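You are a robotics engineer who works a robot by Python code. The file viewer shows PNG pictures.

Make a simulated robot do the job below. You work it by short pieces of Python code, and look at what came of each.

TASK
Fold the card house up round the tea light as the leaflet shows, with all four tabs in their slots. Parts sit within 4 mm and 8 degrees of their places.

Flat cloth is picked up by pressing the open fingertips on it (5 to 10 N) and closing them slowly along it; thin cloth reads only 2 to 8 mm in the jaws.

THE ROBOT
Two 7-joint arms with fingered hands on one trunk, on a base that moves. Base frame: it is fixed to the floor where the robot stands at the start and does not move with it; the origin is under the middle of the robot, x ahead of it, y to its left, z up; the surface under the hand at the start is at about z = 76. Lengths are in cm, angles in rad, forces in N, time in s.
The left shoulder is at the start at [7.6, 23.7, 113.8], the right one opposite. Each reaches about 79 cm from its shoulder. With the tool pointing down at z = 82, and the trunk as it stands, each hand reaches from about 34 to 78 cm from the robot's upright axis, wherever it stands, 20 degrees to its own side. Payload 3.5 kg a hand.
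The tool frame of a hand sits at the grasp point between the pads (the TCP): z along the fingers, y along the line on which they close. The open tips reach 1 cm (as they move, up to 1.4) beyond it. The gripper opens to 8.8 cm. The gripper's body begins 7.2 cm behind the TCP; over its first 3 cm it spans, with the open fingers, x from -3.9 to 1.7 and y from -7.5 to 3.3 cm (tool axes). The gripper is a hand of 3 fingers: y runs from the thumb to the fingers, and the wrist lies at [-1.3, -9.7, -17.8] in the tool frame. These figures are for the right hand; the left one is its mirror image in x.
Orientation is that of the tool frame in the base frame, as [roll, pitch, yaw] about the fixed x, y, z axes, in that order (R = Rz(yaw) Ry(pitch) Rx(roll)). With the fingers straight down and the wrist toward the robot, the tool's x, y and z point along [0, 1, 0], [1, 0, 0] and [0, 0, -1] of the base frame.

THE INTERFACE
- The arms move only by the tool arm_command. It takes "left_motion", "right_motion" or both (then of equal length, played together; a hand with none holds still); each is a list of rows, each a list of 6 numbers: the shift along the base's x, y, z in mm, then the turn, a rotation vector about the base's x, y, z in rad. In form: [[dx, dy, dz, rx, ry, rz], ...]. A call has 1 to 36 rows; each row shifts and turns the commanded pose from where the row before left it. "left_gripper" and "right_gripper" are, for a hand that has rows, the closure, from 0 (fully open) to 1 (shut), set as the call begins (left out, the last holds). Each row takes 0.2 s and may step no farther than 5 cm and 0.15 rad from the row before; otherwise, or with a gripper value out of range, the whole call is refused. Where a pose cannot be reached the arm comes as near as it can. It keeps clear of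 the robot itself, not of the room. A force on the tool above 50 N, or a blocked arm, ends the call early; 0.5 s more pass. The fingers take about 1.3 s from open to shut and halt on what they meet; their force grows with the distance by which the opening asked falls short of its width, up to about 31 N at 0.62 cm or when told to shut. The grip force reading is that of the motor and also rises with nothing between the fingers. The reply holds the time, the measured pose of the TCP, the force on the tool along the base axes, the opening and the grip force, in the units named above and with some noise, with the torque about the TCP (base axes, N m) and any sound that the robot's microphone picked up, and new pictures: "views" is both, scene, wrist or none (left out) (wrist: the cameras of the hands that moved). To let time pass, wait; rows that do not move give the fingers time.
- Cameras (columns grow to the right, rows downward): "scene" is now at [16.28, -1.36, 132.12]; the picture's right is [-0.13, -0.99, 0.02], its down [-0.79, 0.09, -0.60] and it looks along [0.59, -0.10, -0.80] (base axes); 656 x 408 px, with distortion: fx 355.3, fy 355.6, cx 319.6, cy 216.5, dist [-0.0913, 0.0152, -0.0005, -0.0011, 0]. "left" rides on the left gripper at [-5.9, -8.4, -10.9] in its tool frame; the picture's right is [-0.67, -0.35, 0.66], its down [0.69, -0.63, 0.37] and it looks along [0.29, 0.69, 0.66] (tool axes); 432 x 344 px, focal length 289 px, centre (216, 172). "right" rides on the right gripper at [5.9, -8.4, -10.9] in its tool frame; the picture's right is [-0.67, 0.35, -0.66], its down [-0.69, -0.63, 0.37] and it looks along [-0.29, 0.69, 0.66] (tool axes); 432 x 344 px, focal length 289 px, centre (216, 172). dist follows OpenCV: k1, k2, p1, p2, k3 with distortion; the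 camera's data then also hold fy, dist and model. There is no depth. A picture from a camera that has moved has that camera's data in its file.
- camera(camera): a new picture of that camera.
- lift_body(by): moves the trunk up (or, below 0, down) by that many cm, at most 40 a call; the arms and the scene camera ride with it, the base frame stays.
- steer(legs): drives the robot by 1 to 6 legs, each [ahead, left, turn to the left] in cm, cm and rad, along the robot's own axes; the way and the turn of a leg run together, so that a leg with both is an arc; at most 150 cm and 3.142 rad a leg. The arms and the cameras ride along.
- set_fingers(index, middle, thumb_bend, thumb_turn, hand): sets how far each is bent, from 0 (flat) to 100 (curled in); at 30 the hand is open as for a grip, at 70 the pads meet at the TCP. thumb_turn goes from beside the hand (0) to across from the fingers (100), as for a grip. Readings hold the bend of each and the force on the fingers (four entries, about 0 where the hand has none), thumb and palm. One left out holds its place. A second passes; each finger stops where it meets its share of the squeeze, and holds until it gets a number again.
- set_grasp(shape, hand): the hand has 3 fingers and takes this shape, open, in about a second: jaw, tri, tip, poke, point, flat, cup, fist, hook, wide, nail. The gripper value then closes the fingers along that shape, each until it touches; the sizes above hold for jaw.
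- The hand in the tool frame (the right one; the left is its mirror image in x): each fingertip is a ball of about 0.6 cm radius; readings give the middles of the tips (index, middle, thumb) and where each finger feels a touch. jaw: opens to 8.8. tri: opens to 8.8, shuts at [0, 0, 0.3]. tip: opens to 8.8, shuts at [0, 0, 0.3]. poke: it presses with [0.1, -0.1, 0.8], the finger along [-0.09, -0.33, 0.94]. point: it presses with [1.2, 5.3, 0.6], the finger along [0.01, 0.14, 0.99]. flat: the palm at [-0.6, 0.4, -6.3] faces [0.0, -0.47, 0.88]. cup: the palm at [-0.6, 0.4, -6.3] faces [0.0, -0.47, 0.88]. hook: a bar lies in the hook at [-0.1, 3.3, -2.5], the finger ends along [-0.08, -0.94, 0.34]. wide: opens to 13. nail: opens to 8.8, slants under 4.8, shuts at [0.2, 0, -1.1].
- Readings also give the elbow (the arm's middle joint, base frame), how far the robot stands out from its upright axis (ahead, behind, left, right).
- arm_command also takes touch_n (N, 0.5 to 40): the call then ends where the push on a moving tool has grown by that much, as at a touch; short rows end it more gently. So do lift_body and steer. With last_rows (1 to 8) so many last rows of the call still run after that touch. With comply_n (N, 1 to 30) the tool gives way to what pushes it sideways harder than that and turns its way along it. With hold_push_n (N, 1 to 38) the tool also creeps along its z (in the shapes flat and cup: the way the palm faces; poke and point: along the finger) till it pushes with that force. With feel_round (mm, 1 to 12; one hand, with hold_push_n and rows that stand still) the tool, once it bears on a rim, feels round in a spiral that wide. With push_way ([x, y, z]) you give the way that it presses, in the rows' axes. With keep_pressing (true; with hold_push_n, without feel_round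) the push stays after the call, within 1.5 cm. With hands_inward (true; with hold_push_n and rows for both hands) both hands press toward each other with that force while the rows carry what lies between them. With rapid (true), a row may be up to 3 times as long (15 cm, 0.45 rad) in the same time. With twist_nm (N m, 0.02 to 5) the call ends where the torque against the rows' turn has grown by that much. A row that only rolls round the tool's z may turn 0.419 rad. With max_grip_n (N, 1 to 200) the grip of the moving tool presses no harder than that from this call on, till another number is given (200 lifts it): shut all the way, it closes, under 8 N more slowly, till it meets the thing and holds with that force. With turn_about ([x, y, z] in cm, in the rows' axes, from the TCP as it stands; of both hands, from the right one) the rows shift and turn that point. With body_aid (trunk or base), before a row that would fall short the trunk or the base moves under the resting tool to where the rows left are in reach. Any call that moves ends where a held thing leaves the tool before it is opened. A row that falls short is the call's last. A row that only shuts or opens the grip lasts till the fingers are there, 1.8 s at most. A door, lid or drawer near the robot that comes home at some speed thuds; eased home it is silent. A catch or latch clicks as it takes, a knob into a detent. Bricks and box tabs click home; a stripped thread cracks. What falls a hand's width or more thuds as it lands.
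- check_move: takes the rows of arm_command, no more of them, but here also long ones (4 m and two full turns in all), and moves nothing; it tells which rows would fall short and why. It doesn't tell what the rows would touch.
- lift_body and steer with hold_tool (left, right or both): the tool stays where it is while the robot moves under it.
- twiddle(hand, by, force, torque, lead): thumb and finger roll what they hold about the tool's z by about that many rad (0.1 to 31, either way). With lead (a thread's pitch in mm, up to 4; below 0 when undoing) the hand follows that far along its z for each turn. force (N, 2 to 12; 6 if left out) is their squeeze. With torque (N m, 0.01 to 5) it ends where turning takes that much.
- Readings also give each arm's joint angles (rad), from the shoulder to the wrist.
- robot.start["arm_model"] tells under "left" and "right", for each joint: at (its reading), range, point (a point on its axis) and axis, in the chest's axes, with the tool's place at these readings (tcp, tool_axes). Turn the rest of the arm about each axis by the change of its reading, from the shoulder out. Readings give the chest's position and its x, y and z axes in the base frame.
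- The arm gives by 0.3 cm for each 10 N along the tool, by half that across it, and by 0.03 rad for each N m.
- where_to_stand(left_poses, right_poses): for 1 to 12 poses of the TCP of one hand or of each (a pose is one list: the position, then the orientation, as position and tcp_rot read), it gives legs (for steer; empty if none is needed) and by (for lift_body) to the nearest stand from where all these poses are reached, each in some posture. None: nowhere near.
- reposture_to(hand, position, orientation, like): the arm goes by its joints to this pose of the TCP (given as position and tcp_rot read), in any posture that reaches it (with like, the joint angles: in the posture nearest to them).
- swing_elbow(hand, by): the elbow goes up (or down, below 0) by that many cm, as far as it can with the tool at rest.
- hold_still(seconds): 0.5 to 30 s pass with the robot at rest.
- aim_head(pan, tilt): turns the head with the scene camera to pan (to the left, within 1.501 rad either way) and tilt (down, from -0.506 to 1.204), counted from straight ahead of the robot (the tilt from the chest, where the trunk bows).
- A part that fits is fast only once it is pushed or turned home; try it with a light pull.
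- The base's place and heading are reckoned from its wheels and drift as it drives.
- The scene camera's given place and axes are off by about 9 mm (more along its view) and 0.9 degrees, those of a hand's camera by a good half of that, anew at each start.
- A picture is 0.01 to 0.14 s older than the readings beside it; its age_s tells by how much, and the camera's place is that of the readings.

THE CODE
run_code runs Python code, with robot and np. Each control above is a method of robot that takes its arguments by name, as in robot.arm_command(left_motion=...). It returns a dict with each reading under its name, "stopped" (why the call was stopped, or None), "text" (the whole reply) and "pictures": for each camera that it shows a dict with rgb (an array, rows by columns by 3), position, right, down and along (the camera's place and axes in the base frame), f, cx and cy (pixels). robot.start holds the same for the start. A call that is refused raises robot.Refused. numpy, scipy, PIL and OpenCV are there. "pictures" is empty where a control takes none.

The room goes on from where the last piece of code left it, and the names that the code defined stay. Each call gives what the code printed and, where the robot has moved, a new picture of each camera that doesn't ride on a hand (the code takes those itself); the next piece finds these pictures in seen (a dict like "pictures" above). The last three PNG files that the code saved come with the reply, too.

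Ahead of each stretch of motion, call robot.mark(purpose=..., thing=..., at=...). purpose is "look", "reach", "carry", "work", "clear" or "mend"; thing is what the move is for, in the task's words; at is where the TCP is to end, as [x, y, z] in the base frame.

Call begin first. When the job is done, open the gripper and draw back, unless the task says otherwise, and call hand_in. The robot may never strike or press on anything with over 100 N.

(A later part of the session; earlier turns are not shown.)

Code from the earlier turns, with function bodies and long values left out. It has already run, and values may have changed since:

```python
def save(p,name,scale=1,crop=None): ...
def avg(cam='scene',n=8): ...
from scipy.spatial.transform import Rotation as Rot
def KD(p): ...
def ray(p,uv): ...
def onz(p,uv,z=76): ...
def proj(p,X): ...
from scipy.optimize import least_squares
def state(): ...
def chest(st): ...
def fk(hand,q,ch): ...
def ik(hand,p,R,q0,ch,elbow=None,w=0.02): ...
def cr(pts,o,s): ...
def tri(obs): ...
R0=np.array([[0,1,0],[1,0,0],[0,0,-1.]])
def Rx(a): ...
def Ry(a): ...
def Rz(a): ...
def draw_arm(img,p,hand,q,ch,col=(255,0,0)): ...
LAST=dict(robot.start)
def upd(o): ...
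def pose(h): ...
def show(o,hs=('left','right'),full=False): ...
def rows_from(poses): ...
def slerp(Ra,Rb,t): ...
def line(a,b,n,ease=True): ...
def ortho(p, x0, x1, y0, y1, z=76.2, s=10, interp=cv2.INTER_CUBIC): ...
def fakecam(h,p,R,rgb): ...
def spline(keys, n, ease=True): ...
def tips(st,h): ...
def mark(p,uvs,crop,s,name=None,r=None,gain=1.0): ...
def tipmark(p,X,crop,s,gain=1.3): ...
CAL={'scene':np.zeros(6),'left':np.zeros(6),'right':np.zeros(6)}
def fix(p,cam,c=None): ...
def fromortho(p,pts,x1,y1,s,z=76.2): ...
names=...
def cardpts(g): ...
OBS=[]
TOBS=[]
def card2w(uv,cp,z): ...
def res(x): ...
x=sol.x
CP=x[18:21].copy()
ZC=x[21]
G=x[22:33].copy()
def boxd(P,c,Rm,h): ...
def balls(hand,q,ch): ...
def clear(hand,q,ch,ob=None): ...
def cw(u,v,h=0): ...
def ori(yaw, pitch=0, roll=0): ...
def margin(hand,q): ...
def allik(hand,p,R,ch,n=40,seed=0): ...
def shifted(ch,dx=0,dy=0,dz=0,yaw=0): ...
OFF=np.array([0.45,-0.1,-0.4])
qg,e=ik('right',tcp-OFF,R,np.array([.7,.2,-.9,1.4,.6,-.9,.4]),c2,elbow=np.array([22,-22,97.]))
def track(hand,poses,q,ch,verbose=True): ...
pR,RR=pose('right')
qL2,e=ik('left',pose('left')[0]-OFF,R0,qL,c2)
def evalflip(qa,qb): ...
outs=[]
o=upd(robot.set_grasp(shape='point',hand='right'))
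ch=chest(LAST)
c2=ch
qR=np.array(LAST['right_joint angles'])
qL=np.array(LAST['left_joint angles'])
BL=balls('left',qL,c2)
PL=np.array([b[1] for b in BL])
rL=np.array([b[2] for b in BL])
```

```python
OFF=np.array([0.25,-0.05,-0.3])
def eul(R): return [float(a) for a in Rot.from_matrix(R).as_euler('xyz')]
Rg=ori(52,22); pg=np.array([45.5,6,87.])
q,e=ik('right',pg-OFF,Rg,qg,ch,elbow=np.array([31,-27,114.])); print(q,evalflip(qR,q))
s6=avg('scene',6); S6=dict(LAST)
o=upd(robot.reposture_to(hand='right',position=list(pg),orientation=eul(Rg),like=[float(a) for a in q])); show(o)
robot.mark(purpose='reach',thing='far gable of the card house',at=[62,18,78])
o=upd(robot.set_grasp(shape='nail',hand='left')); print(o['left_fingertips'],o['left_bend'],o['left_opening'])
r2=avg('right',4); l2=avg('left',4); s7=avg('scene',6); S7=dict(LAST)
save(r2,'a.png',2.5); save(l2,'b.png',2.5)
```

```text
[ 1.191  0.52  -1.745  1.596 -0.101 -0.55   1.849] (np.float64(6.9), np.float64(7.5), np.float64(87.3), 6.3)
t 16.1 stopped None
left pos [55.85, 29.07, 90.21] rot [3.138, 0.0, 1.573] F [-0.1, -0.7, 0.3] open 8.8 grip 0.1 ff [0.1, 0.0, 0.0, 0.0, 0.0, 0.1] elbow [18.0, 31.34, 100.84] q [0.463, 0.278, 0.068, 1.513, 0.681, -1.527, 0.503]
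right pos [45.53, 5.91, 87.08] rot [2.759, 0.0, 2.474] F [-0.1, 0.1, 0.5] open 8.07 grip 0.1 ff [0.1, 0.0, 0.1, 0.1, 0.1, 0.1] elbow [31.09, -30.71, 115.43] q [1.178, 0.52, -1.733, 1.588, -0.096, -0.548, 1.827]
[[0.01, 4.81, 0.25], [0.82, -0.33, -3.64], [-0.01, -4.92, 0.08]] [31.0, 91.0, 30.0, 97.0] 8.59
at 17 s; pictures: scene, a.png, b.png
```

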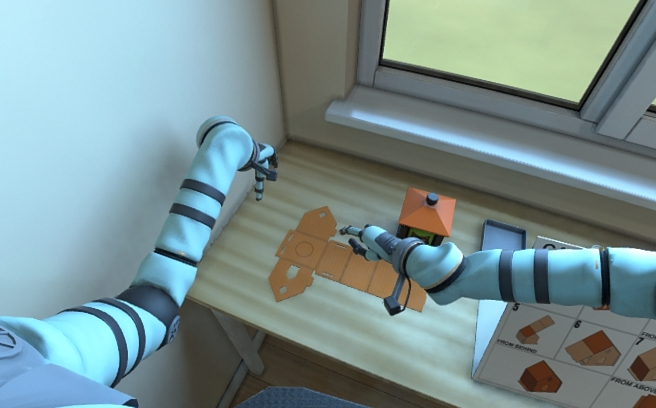

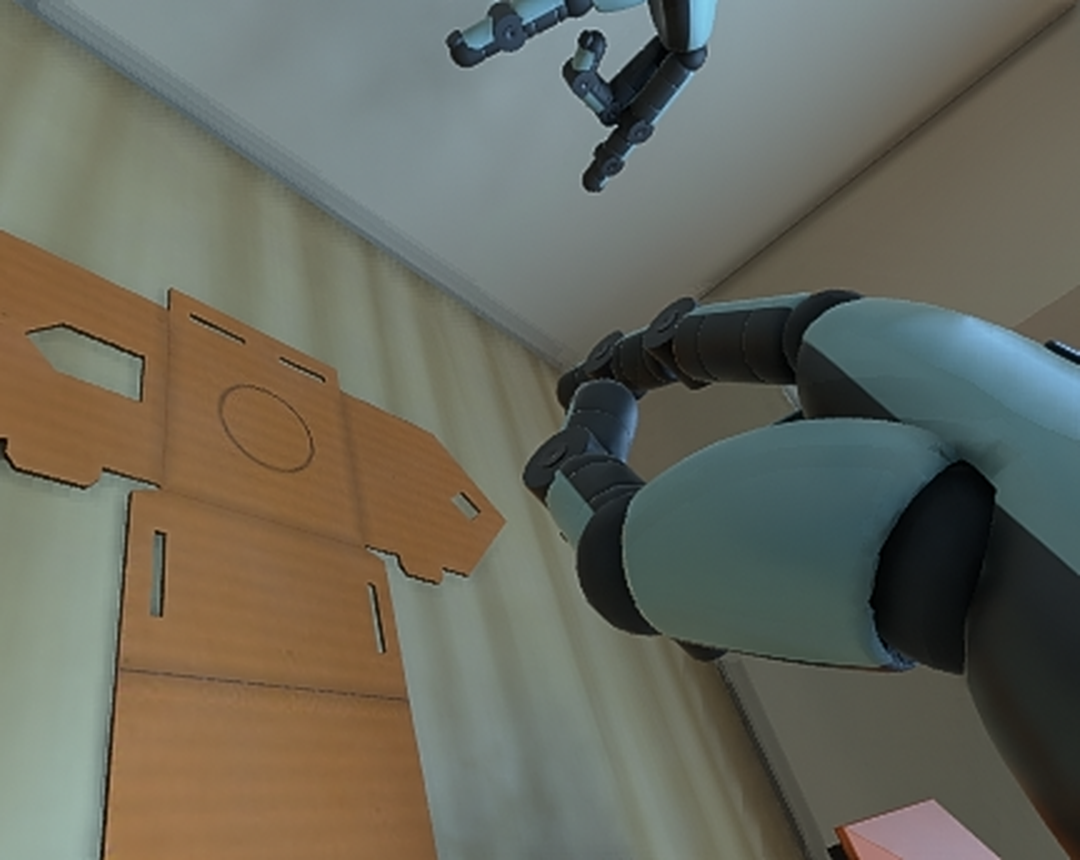

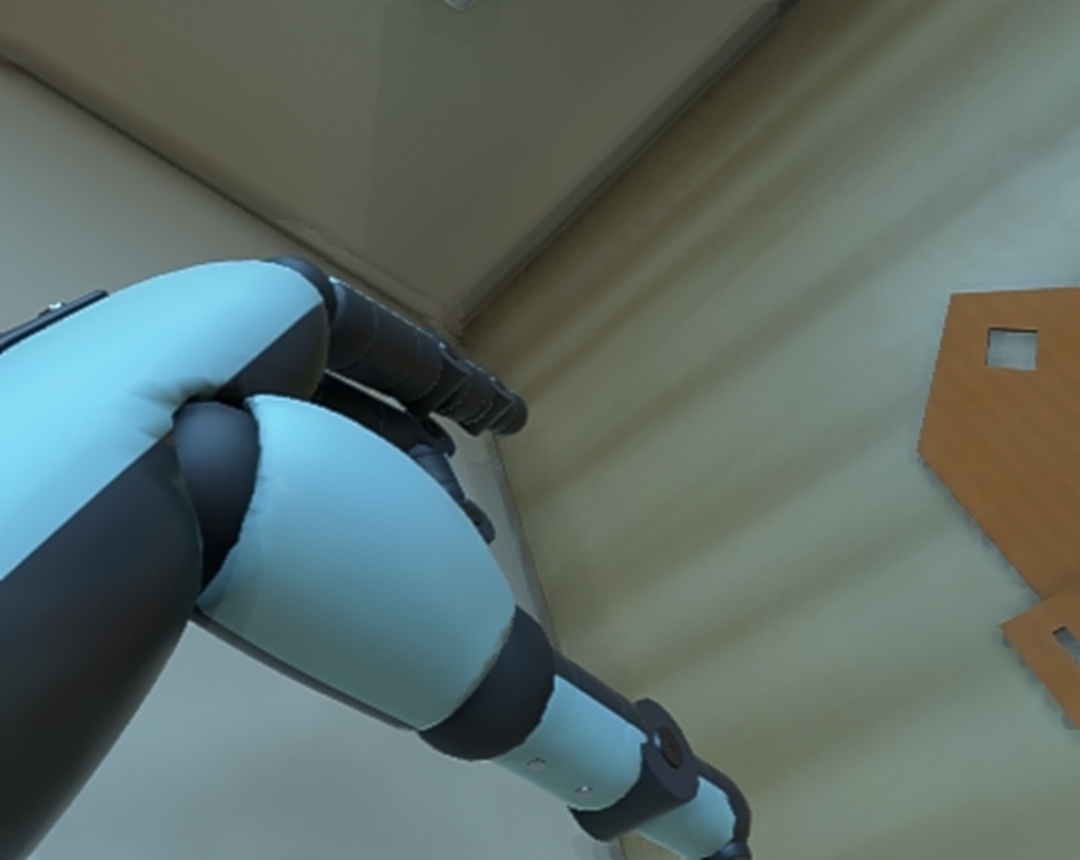

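```python
P=cardpts(G); PW=card2w(np.array([P[n] for n in names]),CP,ZC)
fr2=fix(r2,'right')
mark(fr2,proj(fr2,PW),(0,80,220,344),5,'a.png')
a=tipmark(fr2,tips(S7,'left'),(165,0,295,90),9,1.5); save(a,'b.png')
f7=fix(s7,'scene')
mark(f7,np.r_[proj(f7,PW),proj(f7,tips(S7,'left')),proj(f7,tips(S7,'right'))],(240,150,440,320),6,'c.png')
```

```text
at 17 s; pictures: a.png, b.png, c.png
```

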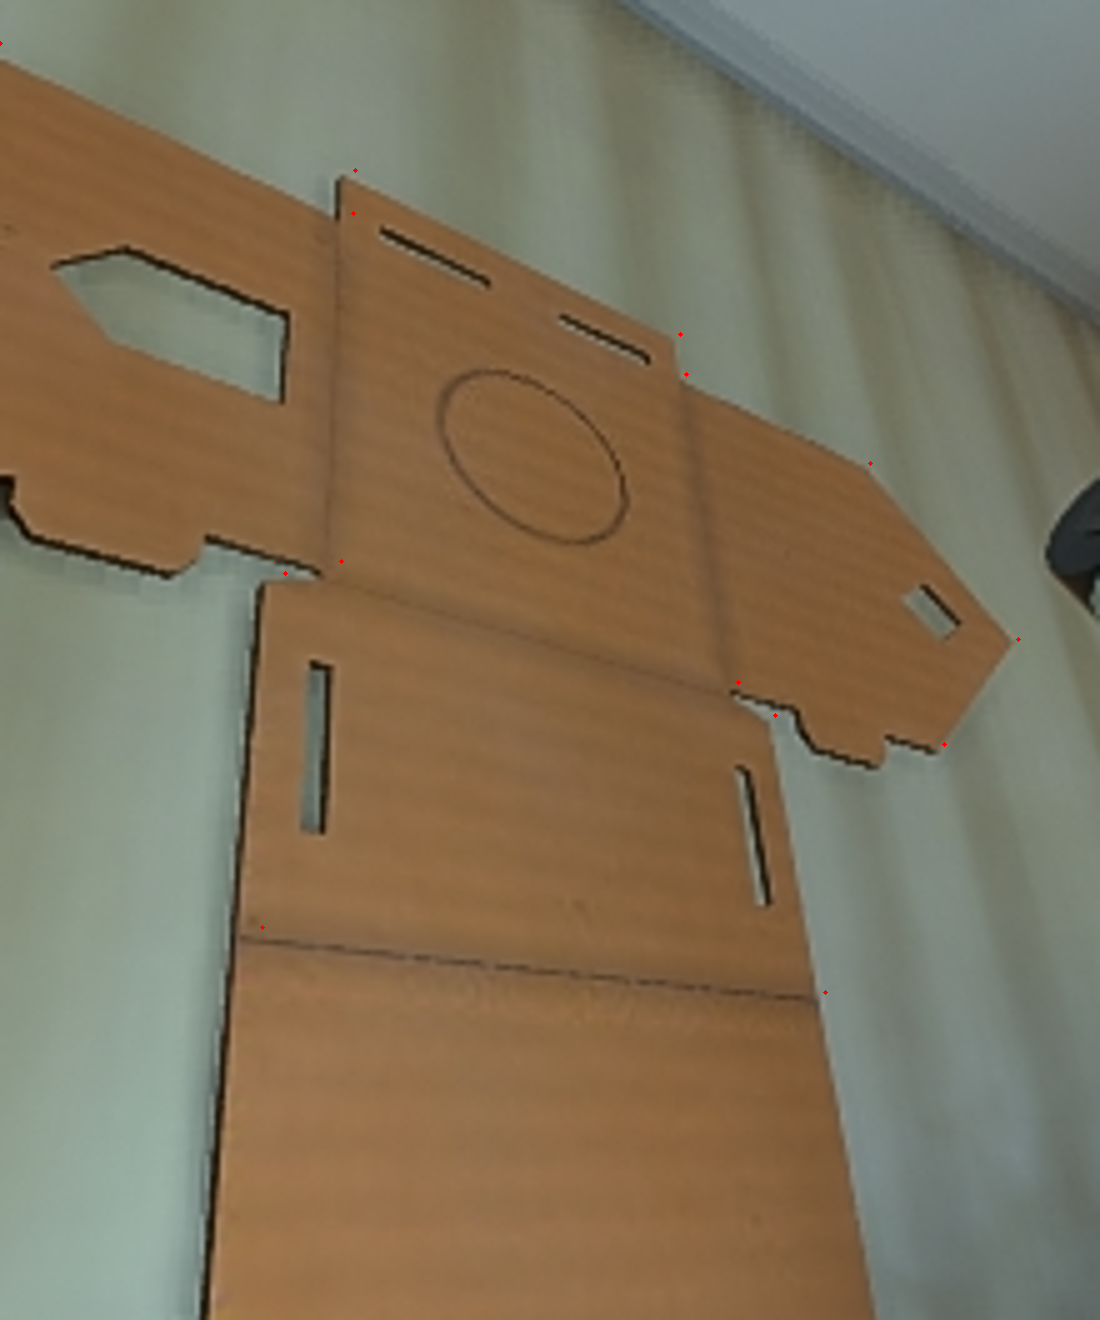

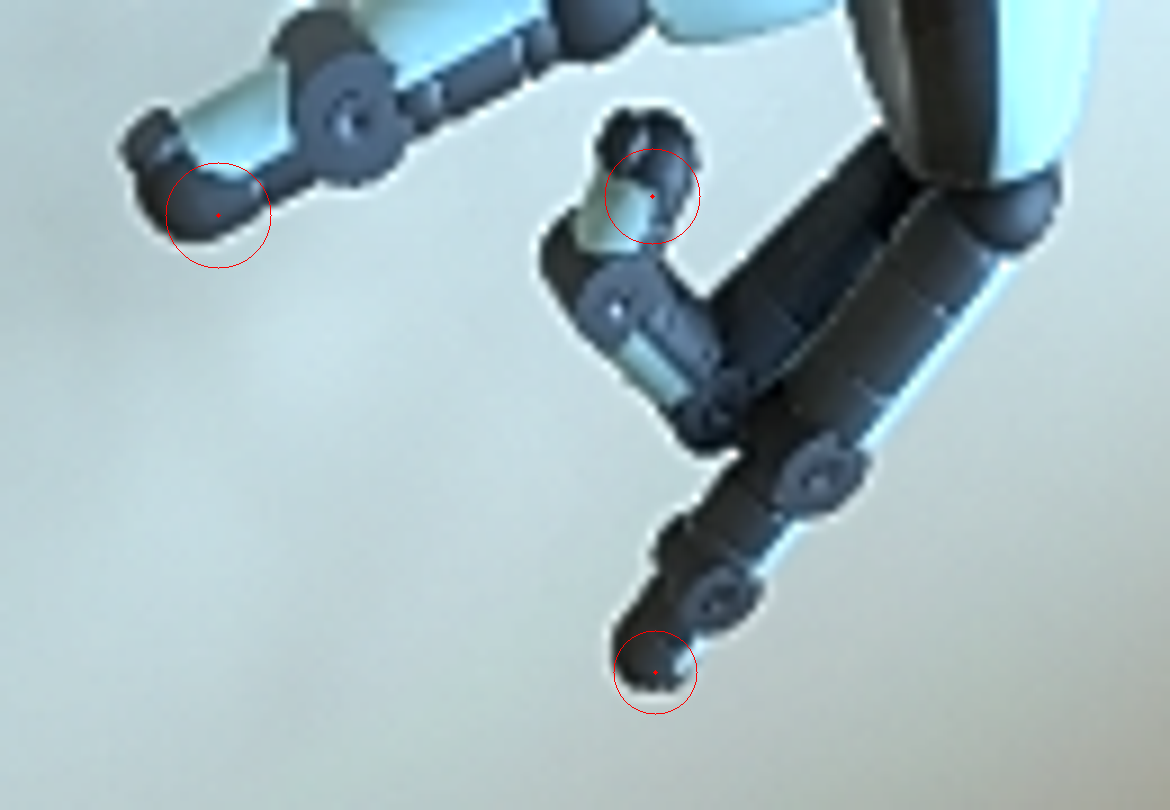

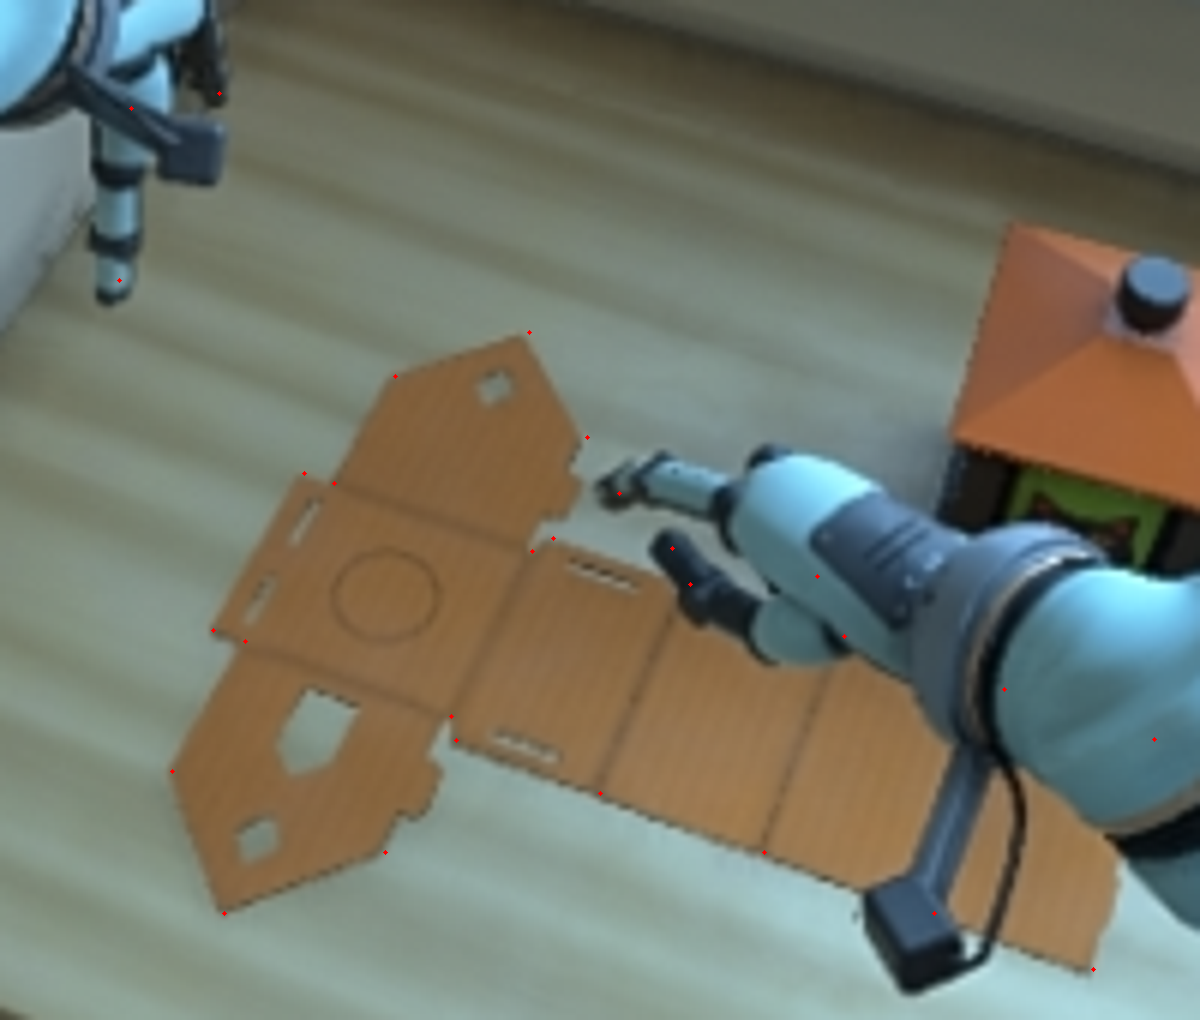

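```python
for n,u in zip(['fln','hnL','flf','hfL','feL','ft','feR','hfR','hnR','sn','sf','c1n','c1f'],cr([(342,176),(338,219),(673,338),(682,381),(867,467),(1011,639),(938,747),(733,690),(323,572),(263,585),(769,722),(241,938),(818,999)],(0,80),5)): OBS.append((r2,'right',n,u,1.0))
for X,u in zip(tips(S7,'left'),cr([(655,648),(650,155),(188,190)],(165,0),9)): TOBS.append((r2,'right',X,u,1.5))
for n,u in zip(['ft','feL','feR','flf','fln','neL','nt','neR','sn','sf','en','c1n','c2n'],cr([(522,334),(391,377),(581,439),(301,476),(210,632),(171,772),(221,913),(382,852),(452,742),(548,540),(1089,971),(598,794),(762,853)],(240,150),6)): OBS.append((s7,'scene',n,u,0.8))
sol=least_squares(res,x); x=sol.x
sd=np.sqrt(np.diag(np.linalg.inv(sol.jac.T@sol.jac)))
print(sol.cost,len(sol.fun));print(x[:18].reshape(3,6));print(x[18:22],sd[18:22]);print(x[22:33]); print(np.abs(sol.fun).max())
CAL['scene'],CAL['left'],CAL['right']=x[:6].copy(),x[6:12].copy(),x[12:18].copy()
CP=x[18:21].copy(); ZC=x[21]; G=x[22:33].copy(); YAW=np.degrees(CP[2])
fr2=fix(r2,'right')
def w2c(X):
    X=np.array(X,float).reshape(-1,3); d=X-[CP[0],CP[1],ZC]; return d@Rz(np.degrees(CP[2]))
print('slots',w2c(onz(fr2,cr([(312,660),(332,665),(324,834),(301,830),(735,765),(747,767),(771,906),(757,906),(380,227),(491,281),(560,314),(650,356)],(0,80),5),ZC)))
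print('tab',w2c(onz(fr2,cr([(206,535),(195,558),(171,572),(37,533),(12,503),(13,477)],(0,80),5),ZC)))
print('door',w2c(onz(fr2,cr([(291,313),(283,404),(113,342),(50,267),(126,246)],(0,80),5),ZC)))
print('circle',w2c(onz(fr2,cr([(438,425),(627,495),(490,369),(575,544)],(0,80),5),ZC)))
print('diamond',w2c(onz(fr2,cr([(923,584),(961,622),(943,640),(903,599)],(0,80),5),ZC)))
```

```text
28.30160959442155 212
[[-0.493  1.131 -1.084 -0.018  0.01   0.013]
 [-0.434  0.268  0.011 -0.001  0.001 -0.006]
 [ 0.044 -0.549  0.937 -0.008 -0.007  0.007]]
[49.416 19.41  -0.111 76.28 ] [0.067 0.072 0.002 0.088]
[ 4.255  5.935 10.202  4.     4.849  5.609  4.804 10.436 16.696 22.944 28.639]
1.874333060323525
slots [[-4.134 -5.969  0.   ]
 [-3.835 -5.971  0.   ]
 [-3.863 -8.774  0.   ]
 [-4.179 -8.769  0.   ]
 [ 3.788 -6.01   0.   ]
 [ 4.078 -5.99   0.   ]
 [ 4.102 -8.794  0.   ]
 [ 3.776 -8.836  0.   ]
 [-3.191  4.58   0.   ]
 [-0.791  4.534  0.   ]
 [ 0.851  4.522  0.   ]
 [ 3.197  4.54   0.   ]]
tab [[-5.764 -4.228  0.   ]
 [-5.879 -4.701  0.   ]
 [-6.171 -5.063  0.   ]
 [-7.854 -5.014  0.   ]
 [-8.2   -4.634  0.   ]
 [-8.251 -4.195  0.   ]]
door [[-4.771  1.15   0.   ]
 [-4.8   -1.065  0.   ]
 [-7.363 -1.066  0.   ]
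 [-8.356  0.003  0.   ]
 [-7.414  1.132  0.   ]]
circle [[-2.048 -0.188  0.   ]
 [ 2.053 -0.118  0.   ]
 [-0.922  1.871  0.   ]
 [ 0.687 -1.917  0.   ]]
diamond [[10.946  0.747  0.   ]
 [12.071 -0.06   0.   ]
 [11.131 -0.903  0.   ]
 [10.004 -0.04   0.   ]]
at 17 s; pictures: none, as the robot has not moved
```

```python
ch=chest(LAST)
tR=np.array(LAST['right_fingertips'][0])
RRh=ori(52,4); pRh=cw(0,-8,0.6+1.0)-RRh@tR
RLf=ori(YAW,-8); pLf=cw(15.4,0,2.6)-RLf@np.array([0,2.6,-0.5])
pathR=line(pose('right'),(pRh,RRh),10)
pl,Rl=pose('left')
pathL=spline([(pl,Rl),(pLf+[-1.5,3,4],slerp(Rl,RLf,0.7)),(pLf,RLf)],10)
track('right',pathR[5::5],np.array(LAST['right_joint angles']),ch); track('left',pathL[5::5],np.array(LAST['left_joint angles']),ch)
robot.mark(purpose='reach',thing='far gable of the card house',at=list(pLf))
o=upd(robot.arm_command(left_motion=rows_from(pathL),right_motion=rows_from(pathR),left_gripper=0.53)); show(o)
print(o['left_fingertips'],o['left_bend']); print(w2c(tips(LAST,'left')),w2c(tips(LAST,'right')))
l3=avg('left',4); r3=avg('right',4)
save(l3,'a.png',2.5); save(r3,'b.png',2.5)
```

```text
[45.9  6.3 82.2] [ 1.26  0.38 -1.89  1.39  0.08 -0.46  1.8 ] 0.0 m 0.68 [ 32.3 -26.1 116.2] {'leaflet': (6.2, 'fore'), 'lantern': (6.1, 'hand')}
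[46.2  6.7 77.4] [ 1.34  0.17 -2.11  1.12  0.27 -0.29  1.78] 0.0 m 0.46 [ 32.2 -19.9 116.2] {'leaflet': (7.6, 'fore'), 'lantern': (5.2, 'hand'), 'table': (5.5, 'hand')}
[59.4 23.1 85.1] [ 0.62  0.21 -0.04  1.15  0.57 -1.33  0.46] 0.0 m 0.61 [ 22.3  27.9 102.7] {}
[62.1 18.  78.7] [ 0.93  0.13 -0.12  0.43  0.5  -0.9   0.28] 0.0 m 0.4 [ 28.5  23.1 109. ] {'table': (7.3, 'hand')}
t 20.2 stopped None
left pos [62.06, 17.92, 78.69] rot [-2.999, 0.002, 1.457] F [-0.4, -0.4, -0.2] open 4.16 grip 0.1 ff [0.1, 0.0, 0.0, 0.0, 0.0, 0.1] elbow [28.24, 23.24, 108.6] q [0.925, 0.141, -0.194, 0.443, 0.557, -0.901, 0.309]
right pos [46.16, 6.72, 77.41] rot [3.067, -0.005, 2.483] F [0.0, -0.2, 0.0] open 8.07 grip 0.0 ff [0.0, 0.1, 0.1, 0.0, 0.0, 0.0] elbow [32.28, -20.4, 115.84] q [1.326, 0.18, -2.091, 1.126, 0.272, -0.288, 1.758]
  | left joints allow a turn about the tool's z of: [0.175, -0.349]
  | right joints allow a turn about the tool's z of: [1.571, -0.873]
[[-0.14, 2.71, -1.01], [0.8, -0.31, -3.98], [-0.16, -2.77, -1.26]] [59.0, 93.0, 38.0, 100.0]
[[15.557 -0.229  3.024]
 [12.992  0.725  6.392]
 [10.168 -0.231  4.051]] [[ -0.07   -7.994   1.631]
 [ -1.587 -14.285   5.824]
 [ -1.852 -10.109   3.595]]
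at 20 s; pictures: scene, a.png, b.png
```

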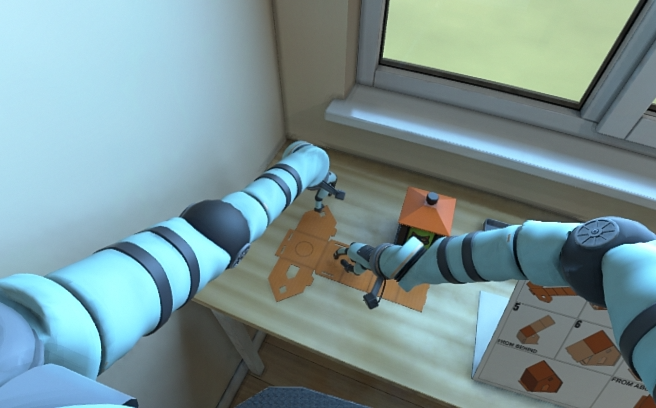

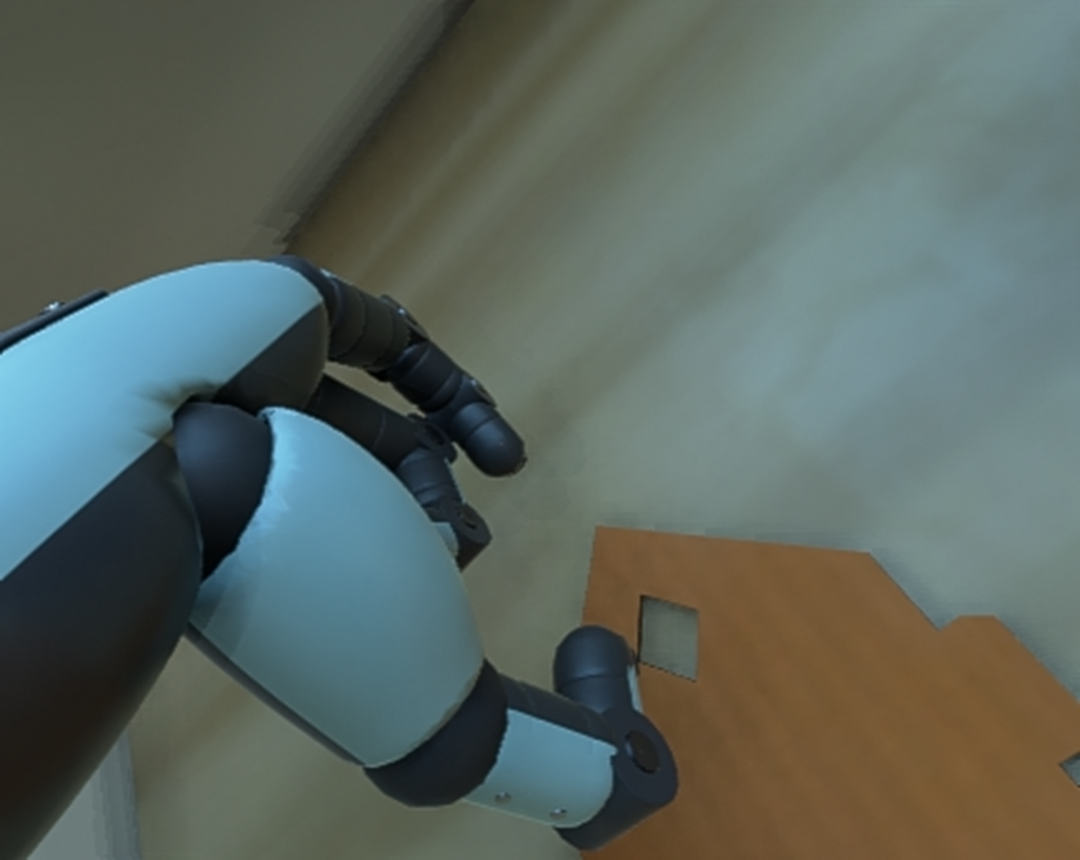

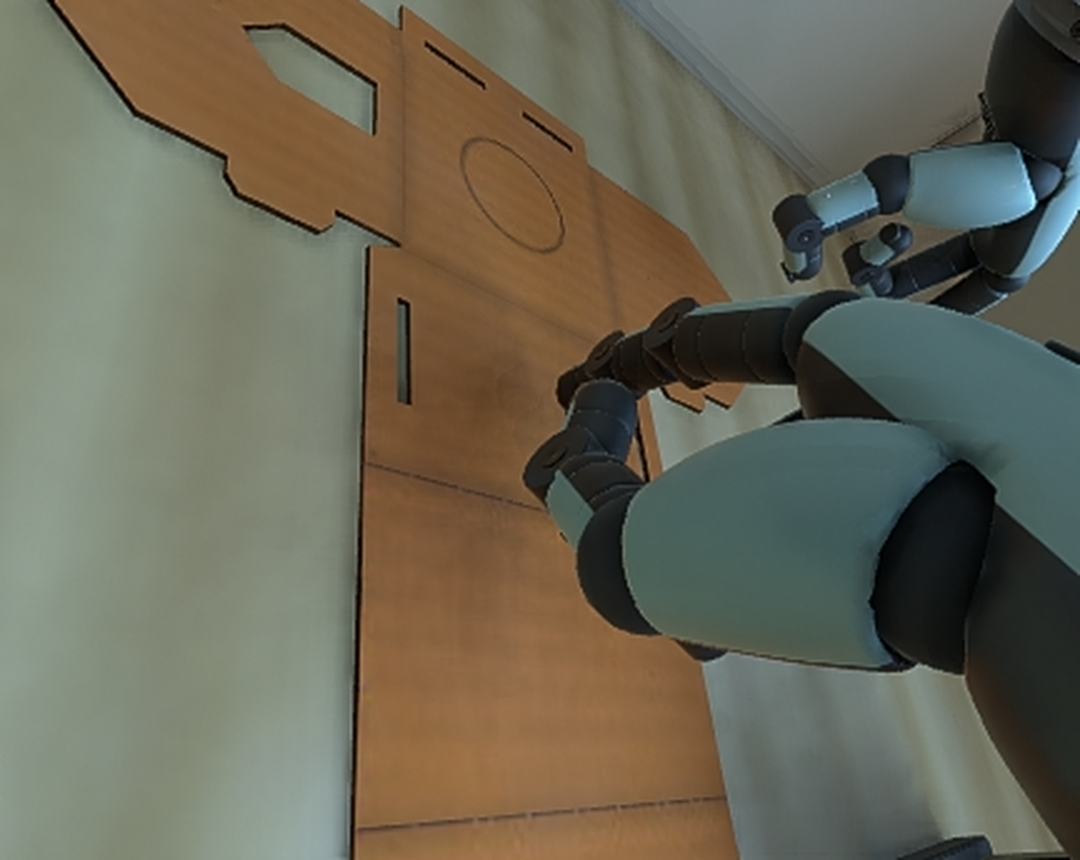

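```python
S8=dict(LAST)
fl3=fix(l3,'left'); fr3=fix(r3,'right')
a=tipmark(fr3,tips(S8,'left'),(300,65,380,125),10,2.0)
b=tipmark(fl3,tips(S8,'left'),(170,145,230,205),10,2.0)
save(np.hstack([a,b]),'a.png')
P=cardpts(G); PW=card2w(np.array([P[n] for n in names]),CP,ZC)
mark(fl3,np.r_[proj(fl3,PW),proj(fl3,tips(S8,'left'))],(170,150,432,344),4.5,'b.png',gain=1.5)
print(robot.check_move(left_motion=[[-2,0,-27,0,0,0]])['text'])
```

```text
left hand would fall short: row 1 (row 1: the arm is stretched; short by 1.4 cm and 0.0 rad; the last pose is in reach with the trunk moved by -10.0 cm; with body_aid the robot looks for a place from which the rows are in reach)
left fingertips at the last pose, as now bent (base frame): [[64.7, 17.5, 76.6], [62.2, 18.7, 80.0], [59.4, 18.1, 77.6]]
at 20 s; pictures: scene, a.png, b.png
```

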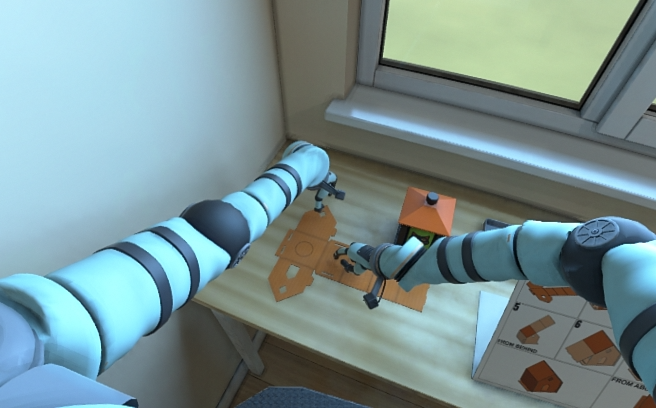

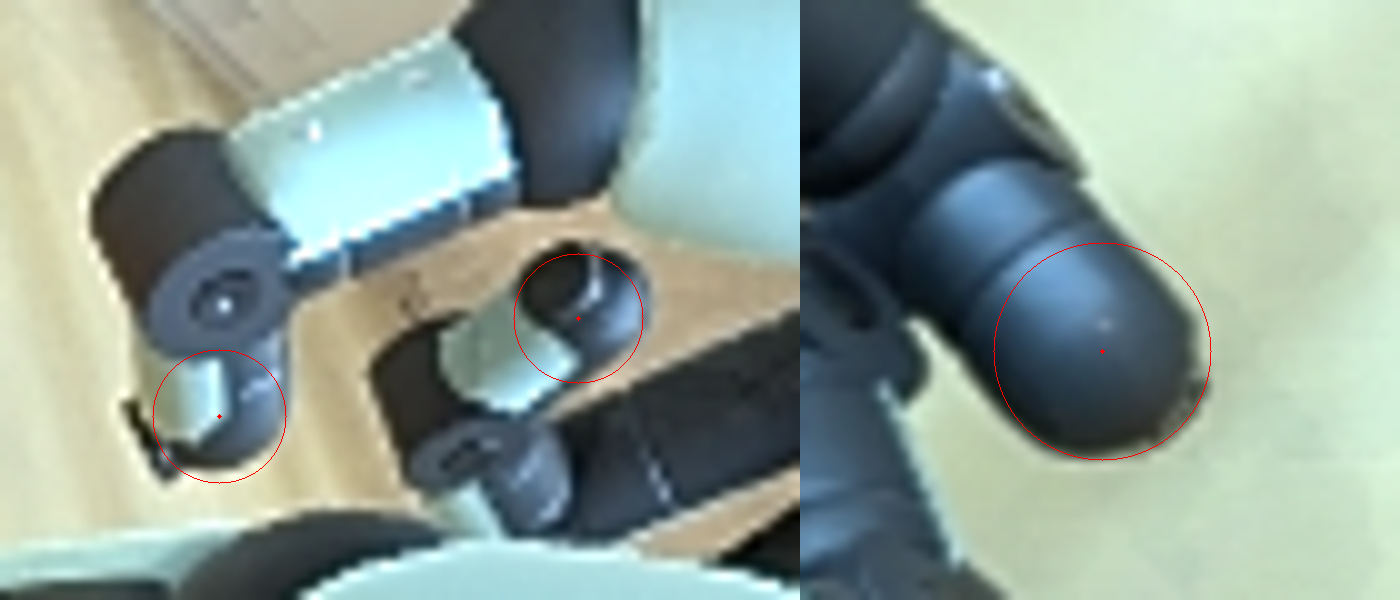

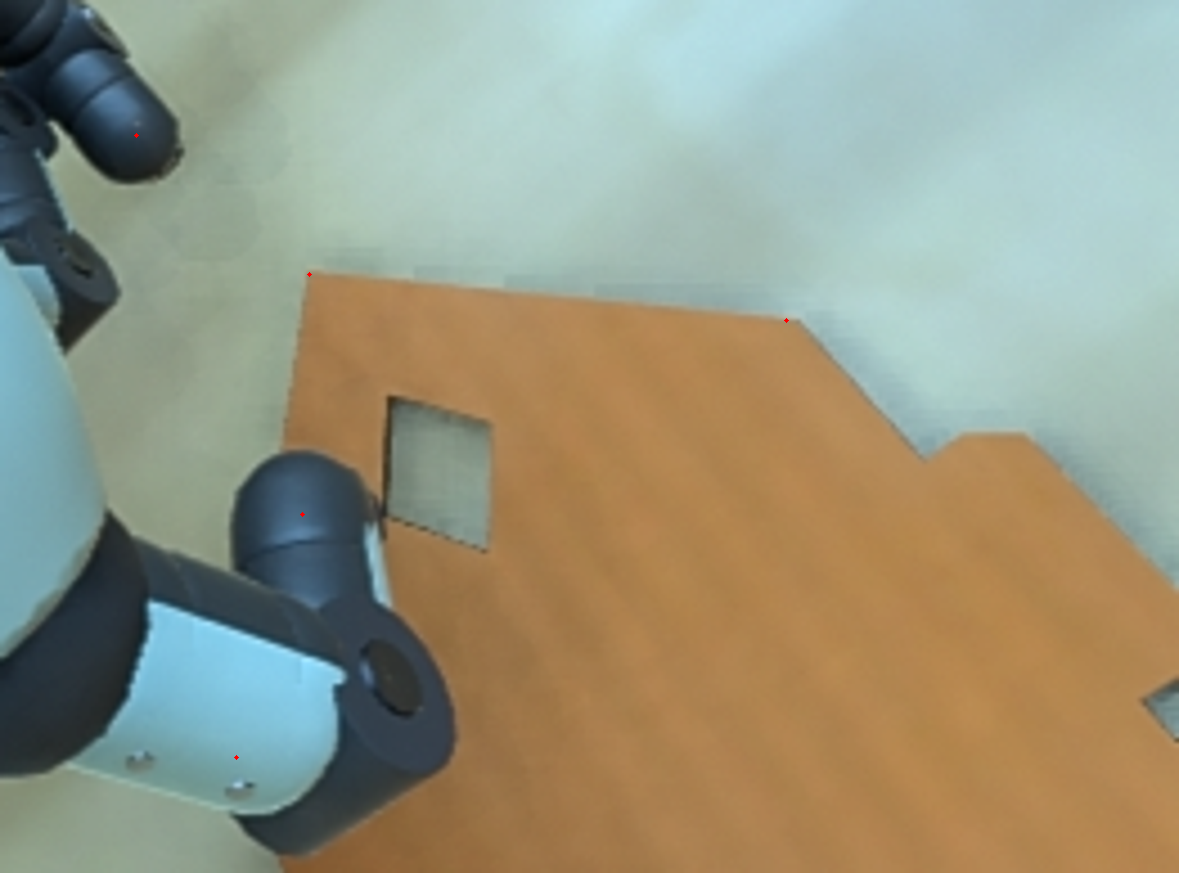

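```python
o=upd(robot.lift_body(by=-4,hold_tool='both')); show(o); print(o['chest position'])
robot.mark(purpose='work',thing='card house, hold it down',at=list(pRh-[0,0,1.1]))
o=upd(robot.arm_command(right_motion=[[0,0,-4,0,0,0],[0,0,-3,0,0,0]]+[[0]*6]*6,hold_push_n=5,push_way=[0,0,-1],keep_pressing=True)); show(o)
print(w2c(tips(LAST,'left')),w2c(tips(LAST,'right')),o['right_fingertips'])
print(robot.check_move(left_motion=[[-2,0,-27,0,0,0]])['text'])
```

```text
t 21.6 stopped None
left pos [61.89, 18.0, 78.86] rot [-2.999, 0.002, 1.457] F [-0.6, -0.4, -0.4] open 4.16 grip 0.1 ff [0.0, 0.1, 0.1, 0.0, 0.0, 0.1] elbow [26.74, 25.4, 101.41] q [0.81, 0.182, -0.159, 0.871, 0.592, -1.234, 0.469]
right pos [46.18, 6.87, 77.35] rot [3.067, -0.003, 2.482] F [0.2, -0.2, -0.2] open 8.07 grip 0.0 ff [0.0, 0.0, 0.0, 0.1, 0.1, 0.0] elbow [34.54, -21.47, 115.95] q [1.485, 0.262, -2.1, 1.344, 0.326, -0.393, 1.836]
[-0.41, 0.12, 121.55]
t 23.7 stopped None
left pos [61.95, 17.88, 78.64] rot [-2.999, 0.002, 1.457] F [-0.4, -0.2, -0.1] open 4.16 grip 0.0 ff [0.0, 0.0, 0.1, 0.0, 0.0, 0.0] elbow [26.56, 25.39, 101.34] q [0.812, 0.18, -0.159, 0.866, 0.592, -1.23, 0.468]
right pos [46.3, 6.65, 76.17] rot [3.059, -0.006, 2.481] F [-0.9, -1.6, 4.6] open 0.0 grip 0.0 ff [4.1, 0.0, 0.0, 0.1, 0.0, 0.0] elbow [34.46, -21.48, 114.39] q [1.435, 0.253, -2.084, 1.297, 0.293, -0.379, 1.82]
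  | right joints allow a turn about the tool's z of: [1.92, -1.222]
[[15.452 -0.281  2.974]
 [12.887  0.673  6.342]
 [10.063 -0.283  4.001]] [[  0.095  -7.828   0.331]
 [ -1.458 -14.374   4.575]
 [ -1.708 -10.181   2.376]] [[1.2, 5.38, 0.01], [-0.87, -0.64, -4.76], [1.52, 2.61, -2.27]]
every row is in reach
left fingertips at the last pose, as now bent (base frame): [[64.7, 17.5, 76.6], [62.2, 18.7, 80.0], [59.4, 18.1, 77.6]]
at 24 s; pictures: scene
```

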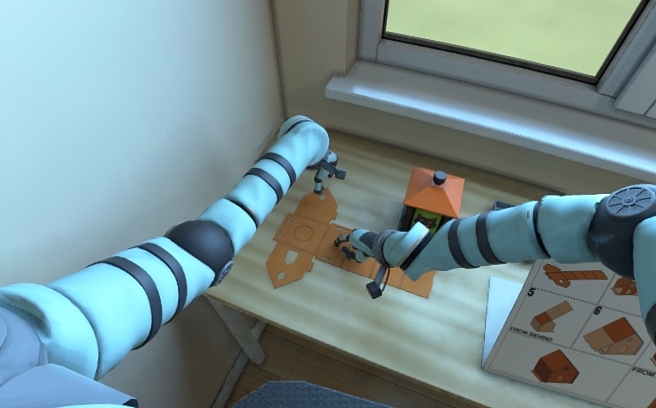

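```python
def tipgoal(h,i,X,R): return (np.array(X)-R@np.array(LAST[h+'_fingertips'][i]),R)
Z=[[0.]*6]
RLf=ori(YAW,-5)
g=tipgoal('left',0,cw(15.1,0,0.8),RLf)
robot.mark(purpose='reach',thing='far gable of the card house',at=list(g[0]-[0,0,0.4]))
o=upd(robot.arm_command(left_motion=rows_from(line(pose('left'),g,4))+Z*4,hold_push_n=2,push_way=[0,0,-1])); show(o)
print(w2c(tips(LAST,'left')),o['left_fingertips'])
l4=avg('left',4)
fl4=fix(l4,'left'); mark(fl4,np.r_[proj(fl4,PW),proj(fl4,tips(LAST,'left'))],(160,130,300,260),8,'a.png',gain=1.5)
```

```text
t 25.8 stopped None
left pos [61.72, 18.31, 75.77] rot [-3.054, -0.002, 1.458] F [-0.7, -0.2, 1.1] open 4.16 grip 0.0 ff [0.8, 0.0, 0.0, 0.0, 0.0, 0.1] elbow [25.9, 25.63, 100.41] q [0.77, 0.18, -0.192, 0.824, 0.536, -1.059, 0.424]
right pos [46.25, 6.66, 76.14] rot [3.059, -0.006, 2.481] F [-0.2, -1.3, 3.7] open 8.07 grip 0.1 ff [4.3, 0.0, 0.1, 0.0, 0.0, 0.0] elbow [34.46, -21.48, 114.39] q [1.433, 0.253, -2.082, 1.297, 0.293, -0.379, 1.82]
  | left joints allow a turn about the tool's z of: [0.524, -0.873]
[[15.006  0.271  0.351]
 [12.391  1.06   3.483]
 [ 9.701  0.11   0.987]] [[0.01, 2.57, -1.09], [0.8, -0.31, -3.98], [-0.16, -2.77, -1.26]]
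at 26 s; pictures: scene, a.png
```

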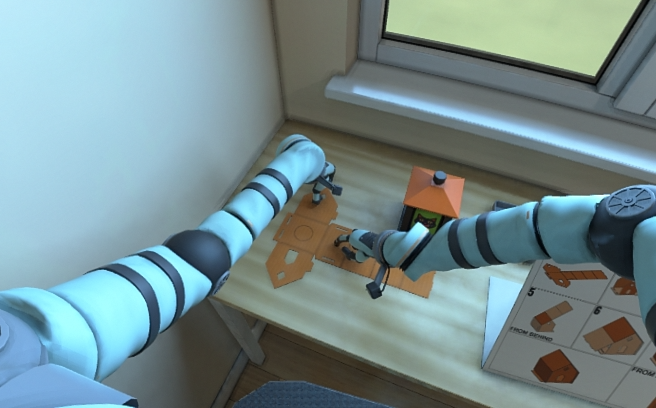

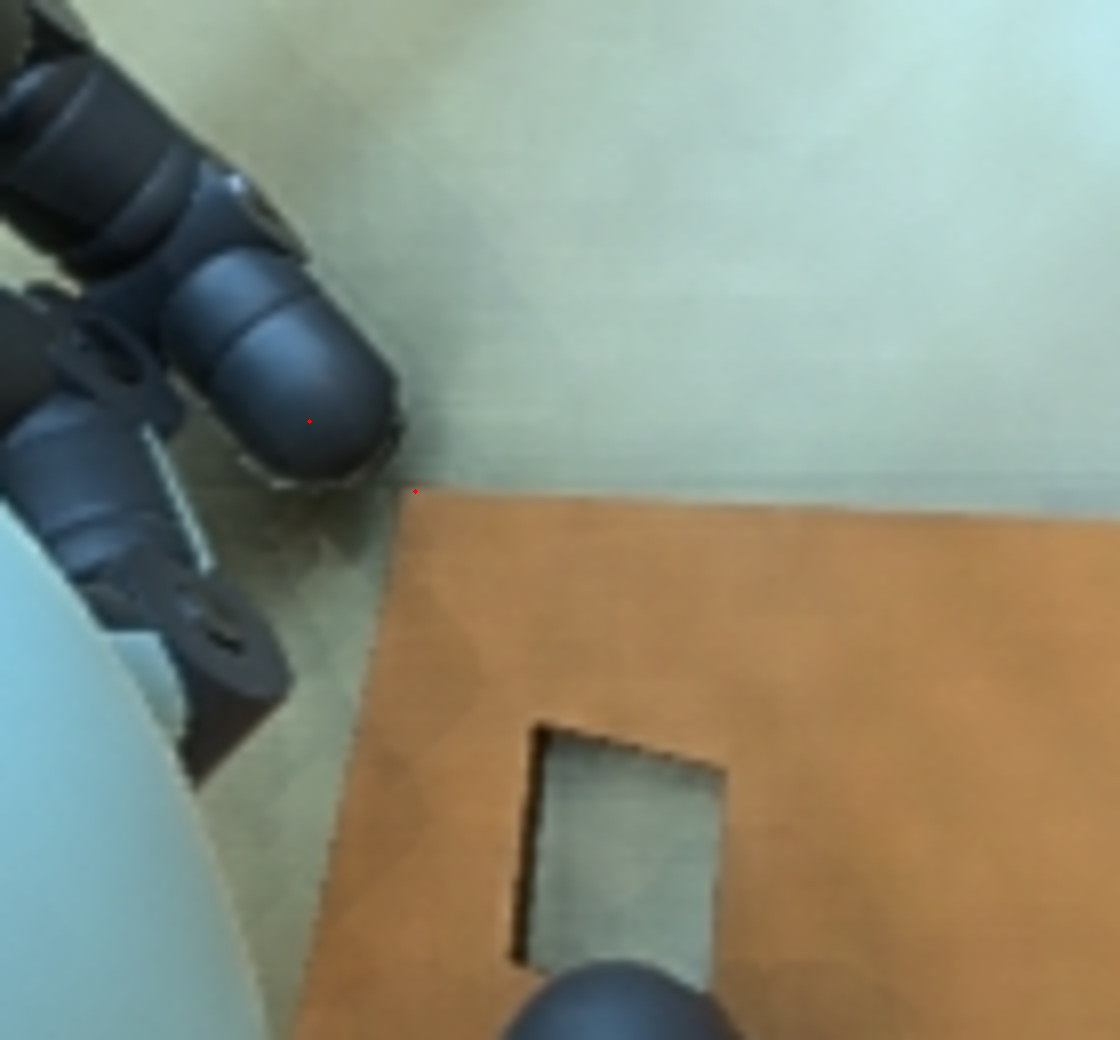

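```python
def cv(du,dv,dz): return Rz(YAW)@np.array([du,dv,dz],float)
def shifts(d,n): return [[float(a) for a in np.r_[np.array(d)*10/n,0,0,0]] for i in range(n)]
def look(cam,crop=None,s=2.5,name=None,gain=1.4,extra=None):
    p=avg(cam,3); f=fix(p,cam)
    pts=[proj(f,PW)]
    for h in ('left','right'):
        T_=tips(LAST,h); T_=T_[(T_-f['position'])@f['along']>3]
        if len(T_): pts.append(proj(f,T_))
    if extra is not None: pts.append(proj(f,extra))
    pts=np.concatenate(pts); pts=pts[np.abs(pts).max(1)<2000]
    crop=crop or (0,0,p['rgb'].shape[1],p['rgb'].shape[0])
    im=mark(f,pts,crop,s,name,gain=gain)
    return f,im
robot.mark(purpose='work',thing='far gable of the card house',at=list(pose('left')[0]+cv(-0.9,-0.2,0)))
o=upd(robot.arm_command(left_motion=shifts(cv(-0.9,-0.2,0),5)+Z*2,hold_push_n=2,push_way=[0,0,-1])); show(o)
print(w2c(tips(LAST,'left')),o['left_fingertips'])
f,im=look('left',(160,130,300,260),8,'a.png')
```

```text
t 27.7 stopped None
left pos [60.84, 18.17, 75.86] rot [-3.056, -0.002, 1.46] F [3.6, 2.8, 1.7] open 4.3 grip 0.1 ff [4.8, 0.1, 0.1, 0.0, 0.0, 0.1] elbow [24.7, 26.04, 99.39] q [0.728, 0.18, -0.19, 0.901, 0.529, -1.098, 0.449]
right pos [46.29, 6.8, 76.33] rot [3.058, -0.006, 2.481] F [-0.7, -1.4, 6.8] open 0.01 grip 0.2 ff [5.8, 0.1, 0.0, 0.0, 0.1, 0.1] elbow [34.46, -21.48, 114.39] q [1.433, 0.255, -2.079, 1.299, 0.291, -0.379, 1.817]
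  | left joints allow a turn about the tool's z of: [0.698, -0.873]
[[14.375  0.06   0.436]
 [11.522  0.824  3.573]
 [ 8.839 -0.131  1.071]] [[0.03, 2.8, -1.1], [0.8, -0.31, -3.98], [-0.16, -2.77, -1.26]]
at 28 s; pictures: scene, a.png
```

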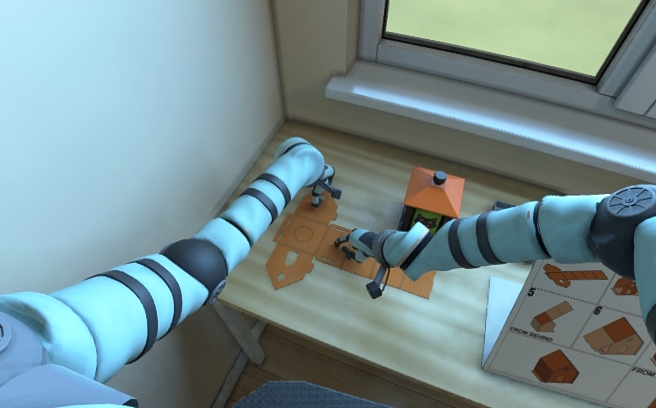

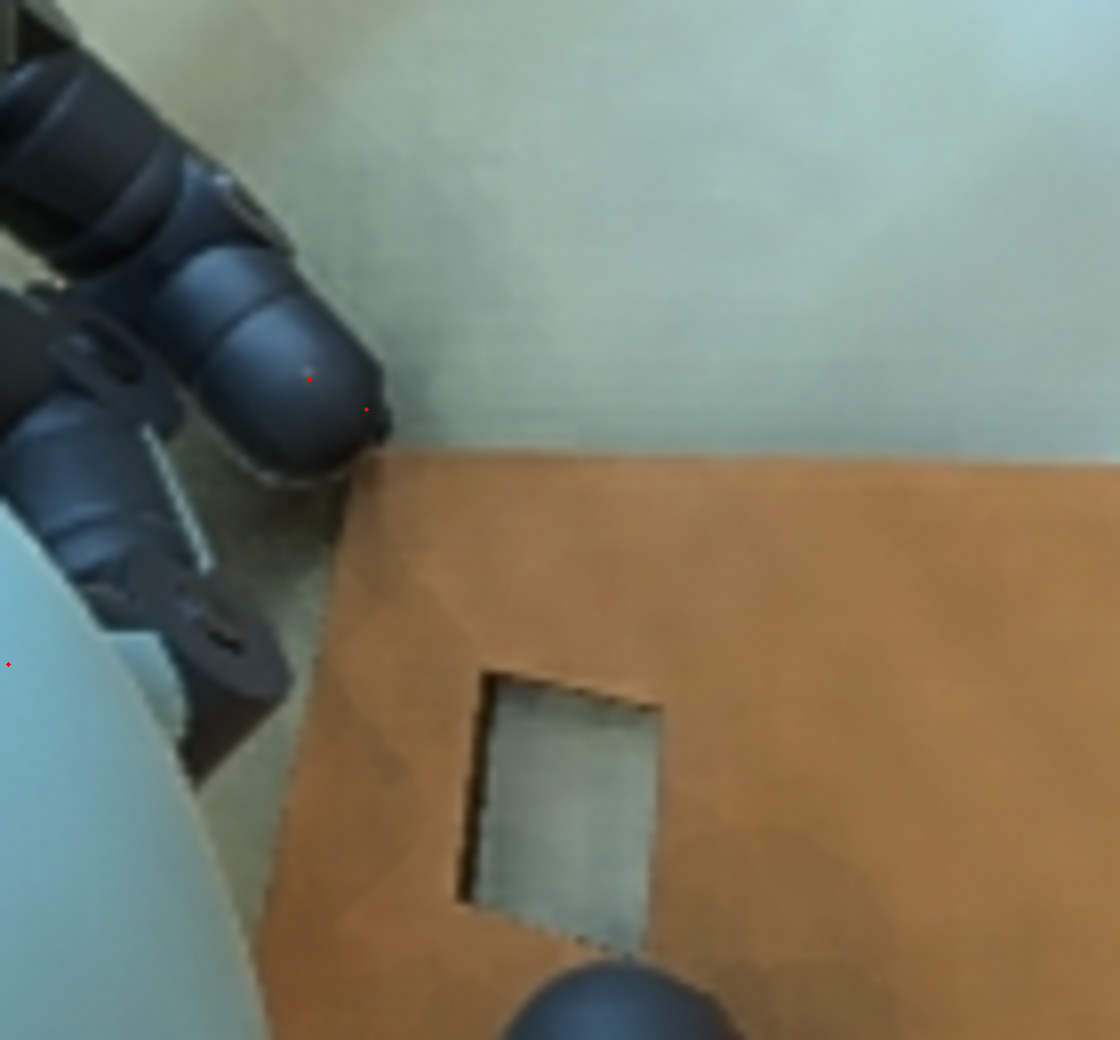

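```python
def arc_rows(r_,a0,a1,n,sgn=1):
    a=np.radians(np.linspace(a0,a1,n+1)); P_=np.array([cv(sgn*r_*np.cos(t),0,r_*np.sin(t)) for t in a])
    return [[float(v) for v in np.r_[d*10,0,0,0]] for d in np.diff(P_,axis=0)]
robot.mark(purpose='work',thing='far gable of the card house',at=list(pose('left')[0]+cv(-0.3,0,2.4)))
o=upd(robot.arm_command(left_motion=arc_rows(10.2,1,15,6))); show(o)
print(w2c(tips(LAST,'left')),o['left_fingertips'])
f,im=look('left',None,2.5,'a.png'); f,im=look('right',None,2.5,'b.png')
```

```text
t 30.3 stopped None
left pos [60.57, 18.21, 78.02] rot [-3.053, -0.002, 1.456] F [0.2, 0.0, -0.8] open 4.16 grip 0.0 ff [0.1, 0.1, 0.1, 0.0, 0.1, 0.0] elbow [24.8, 27.17, 99.52] q [0.712, 0.218, -0.234, 1.014, 0.593, -1.204, 0.524]
right pos [46.17, 6.68, 76.1] rot [3.059, -0.006, 2.481] F [0.2, -0.9, 4.7] open 0.01 grip 0.1 ff [5.0, 0.1, 0.1, 0.1, 0.0, 0.0] elbow [34.05, -21.39, 114.31] q [1.431, 0.253, -2.079, 1.295, 0.293, -0.377, 1.813]
  | left joints allow a turn about the tool's z of: [0.873, -1.047]
[[13.914 -0.041  2.594]
 [11.265  0.833  5.733]
 [ 8.57  -0.111  3.239]] [[-0.07, 2.61, -1.09], [0.8, -0.31, -3.98], [-0.16, -2.77, -1.26]]
at 30 s; pictures: scene, a.png, b.png
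```

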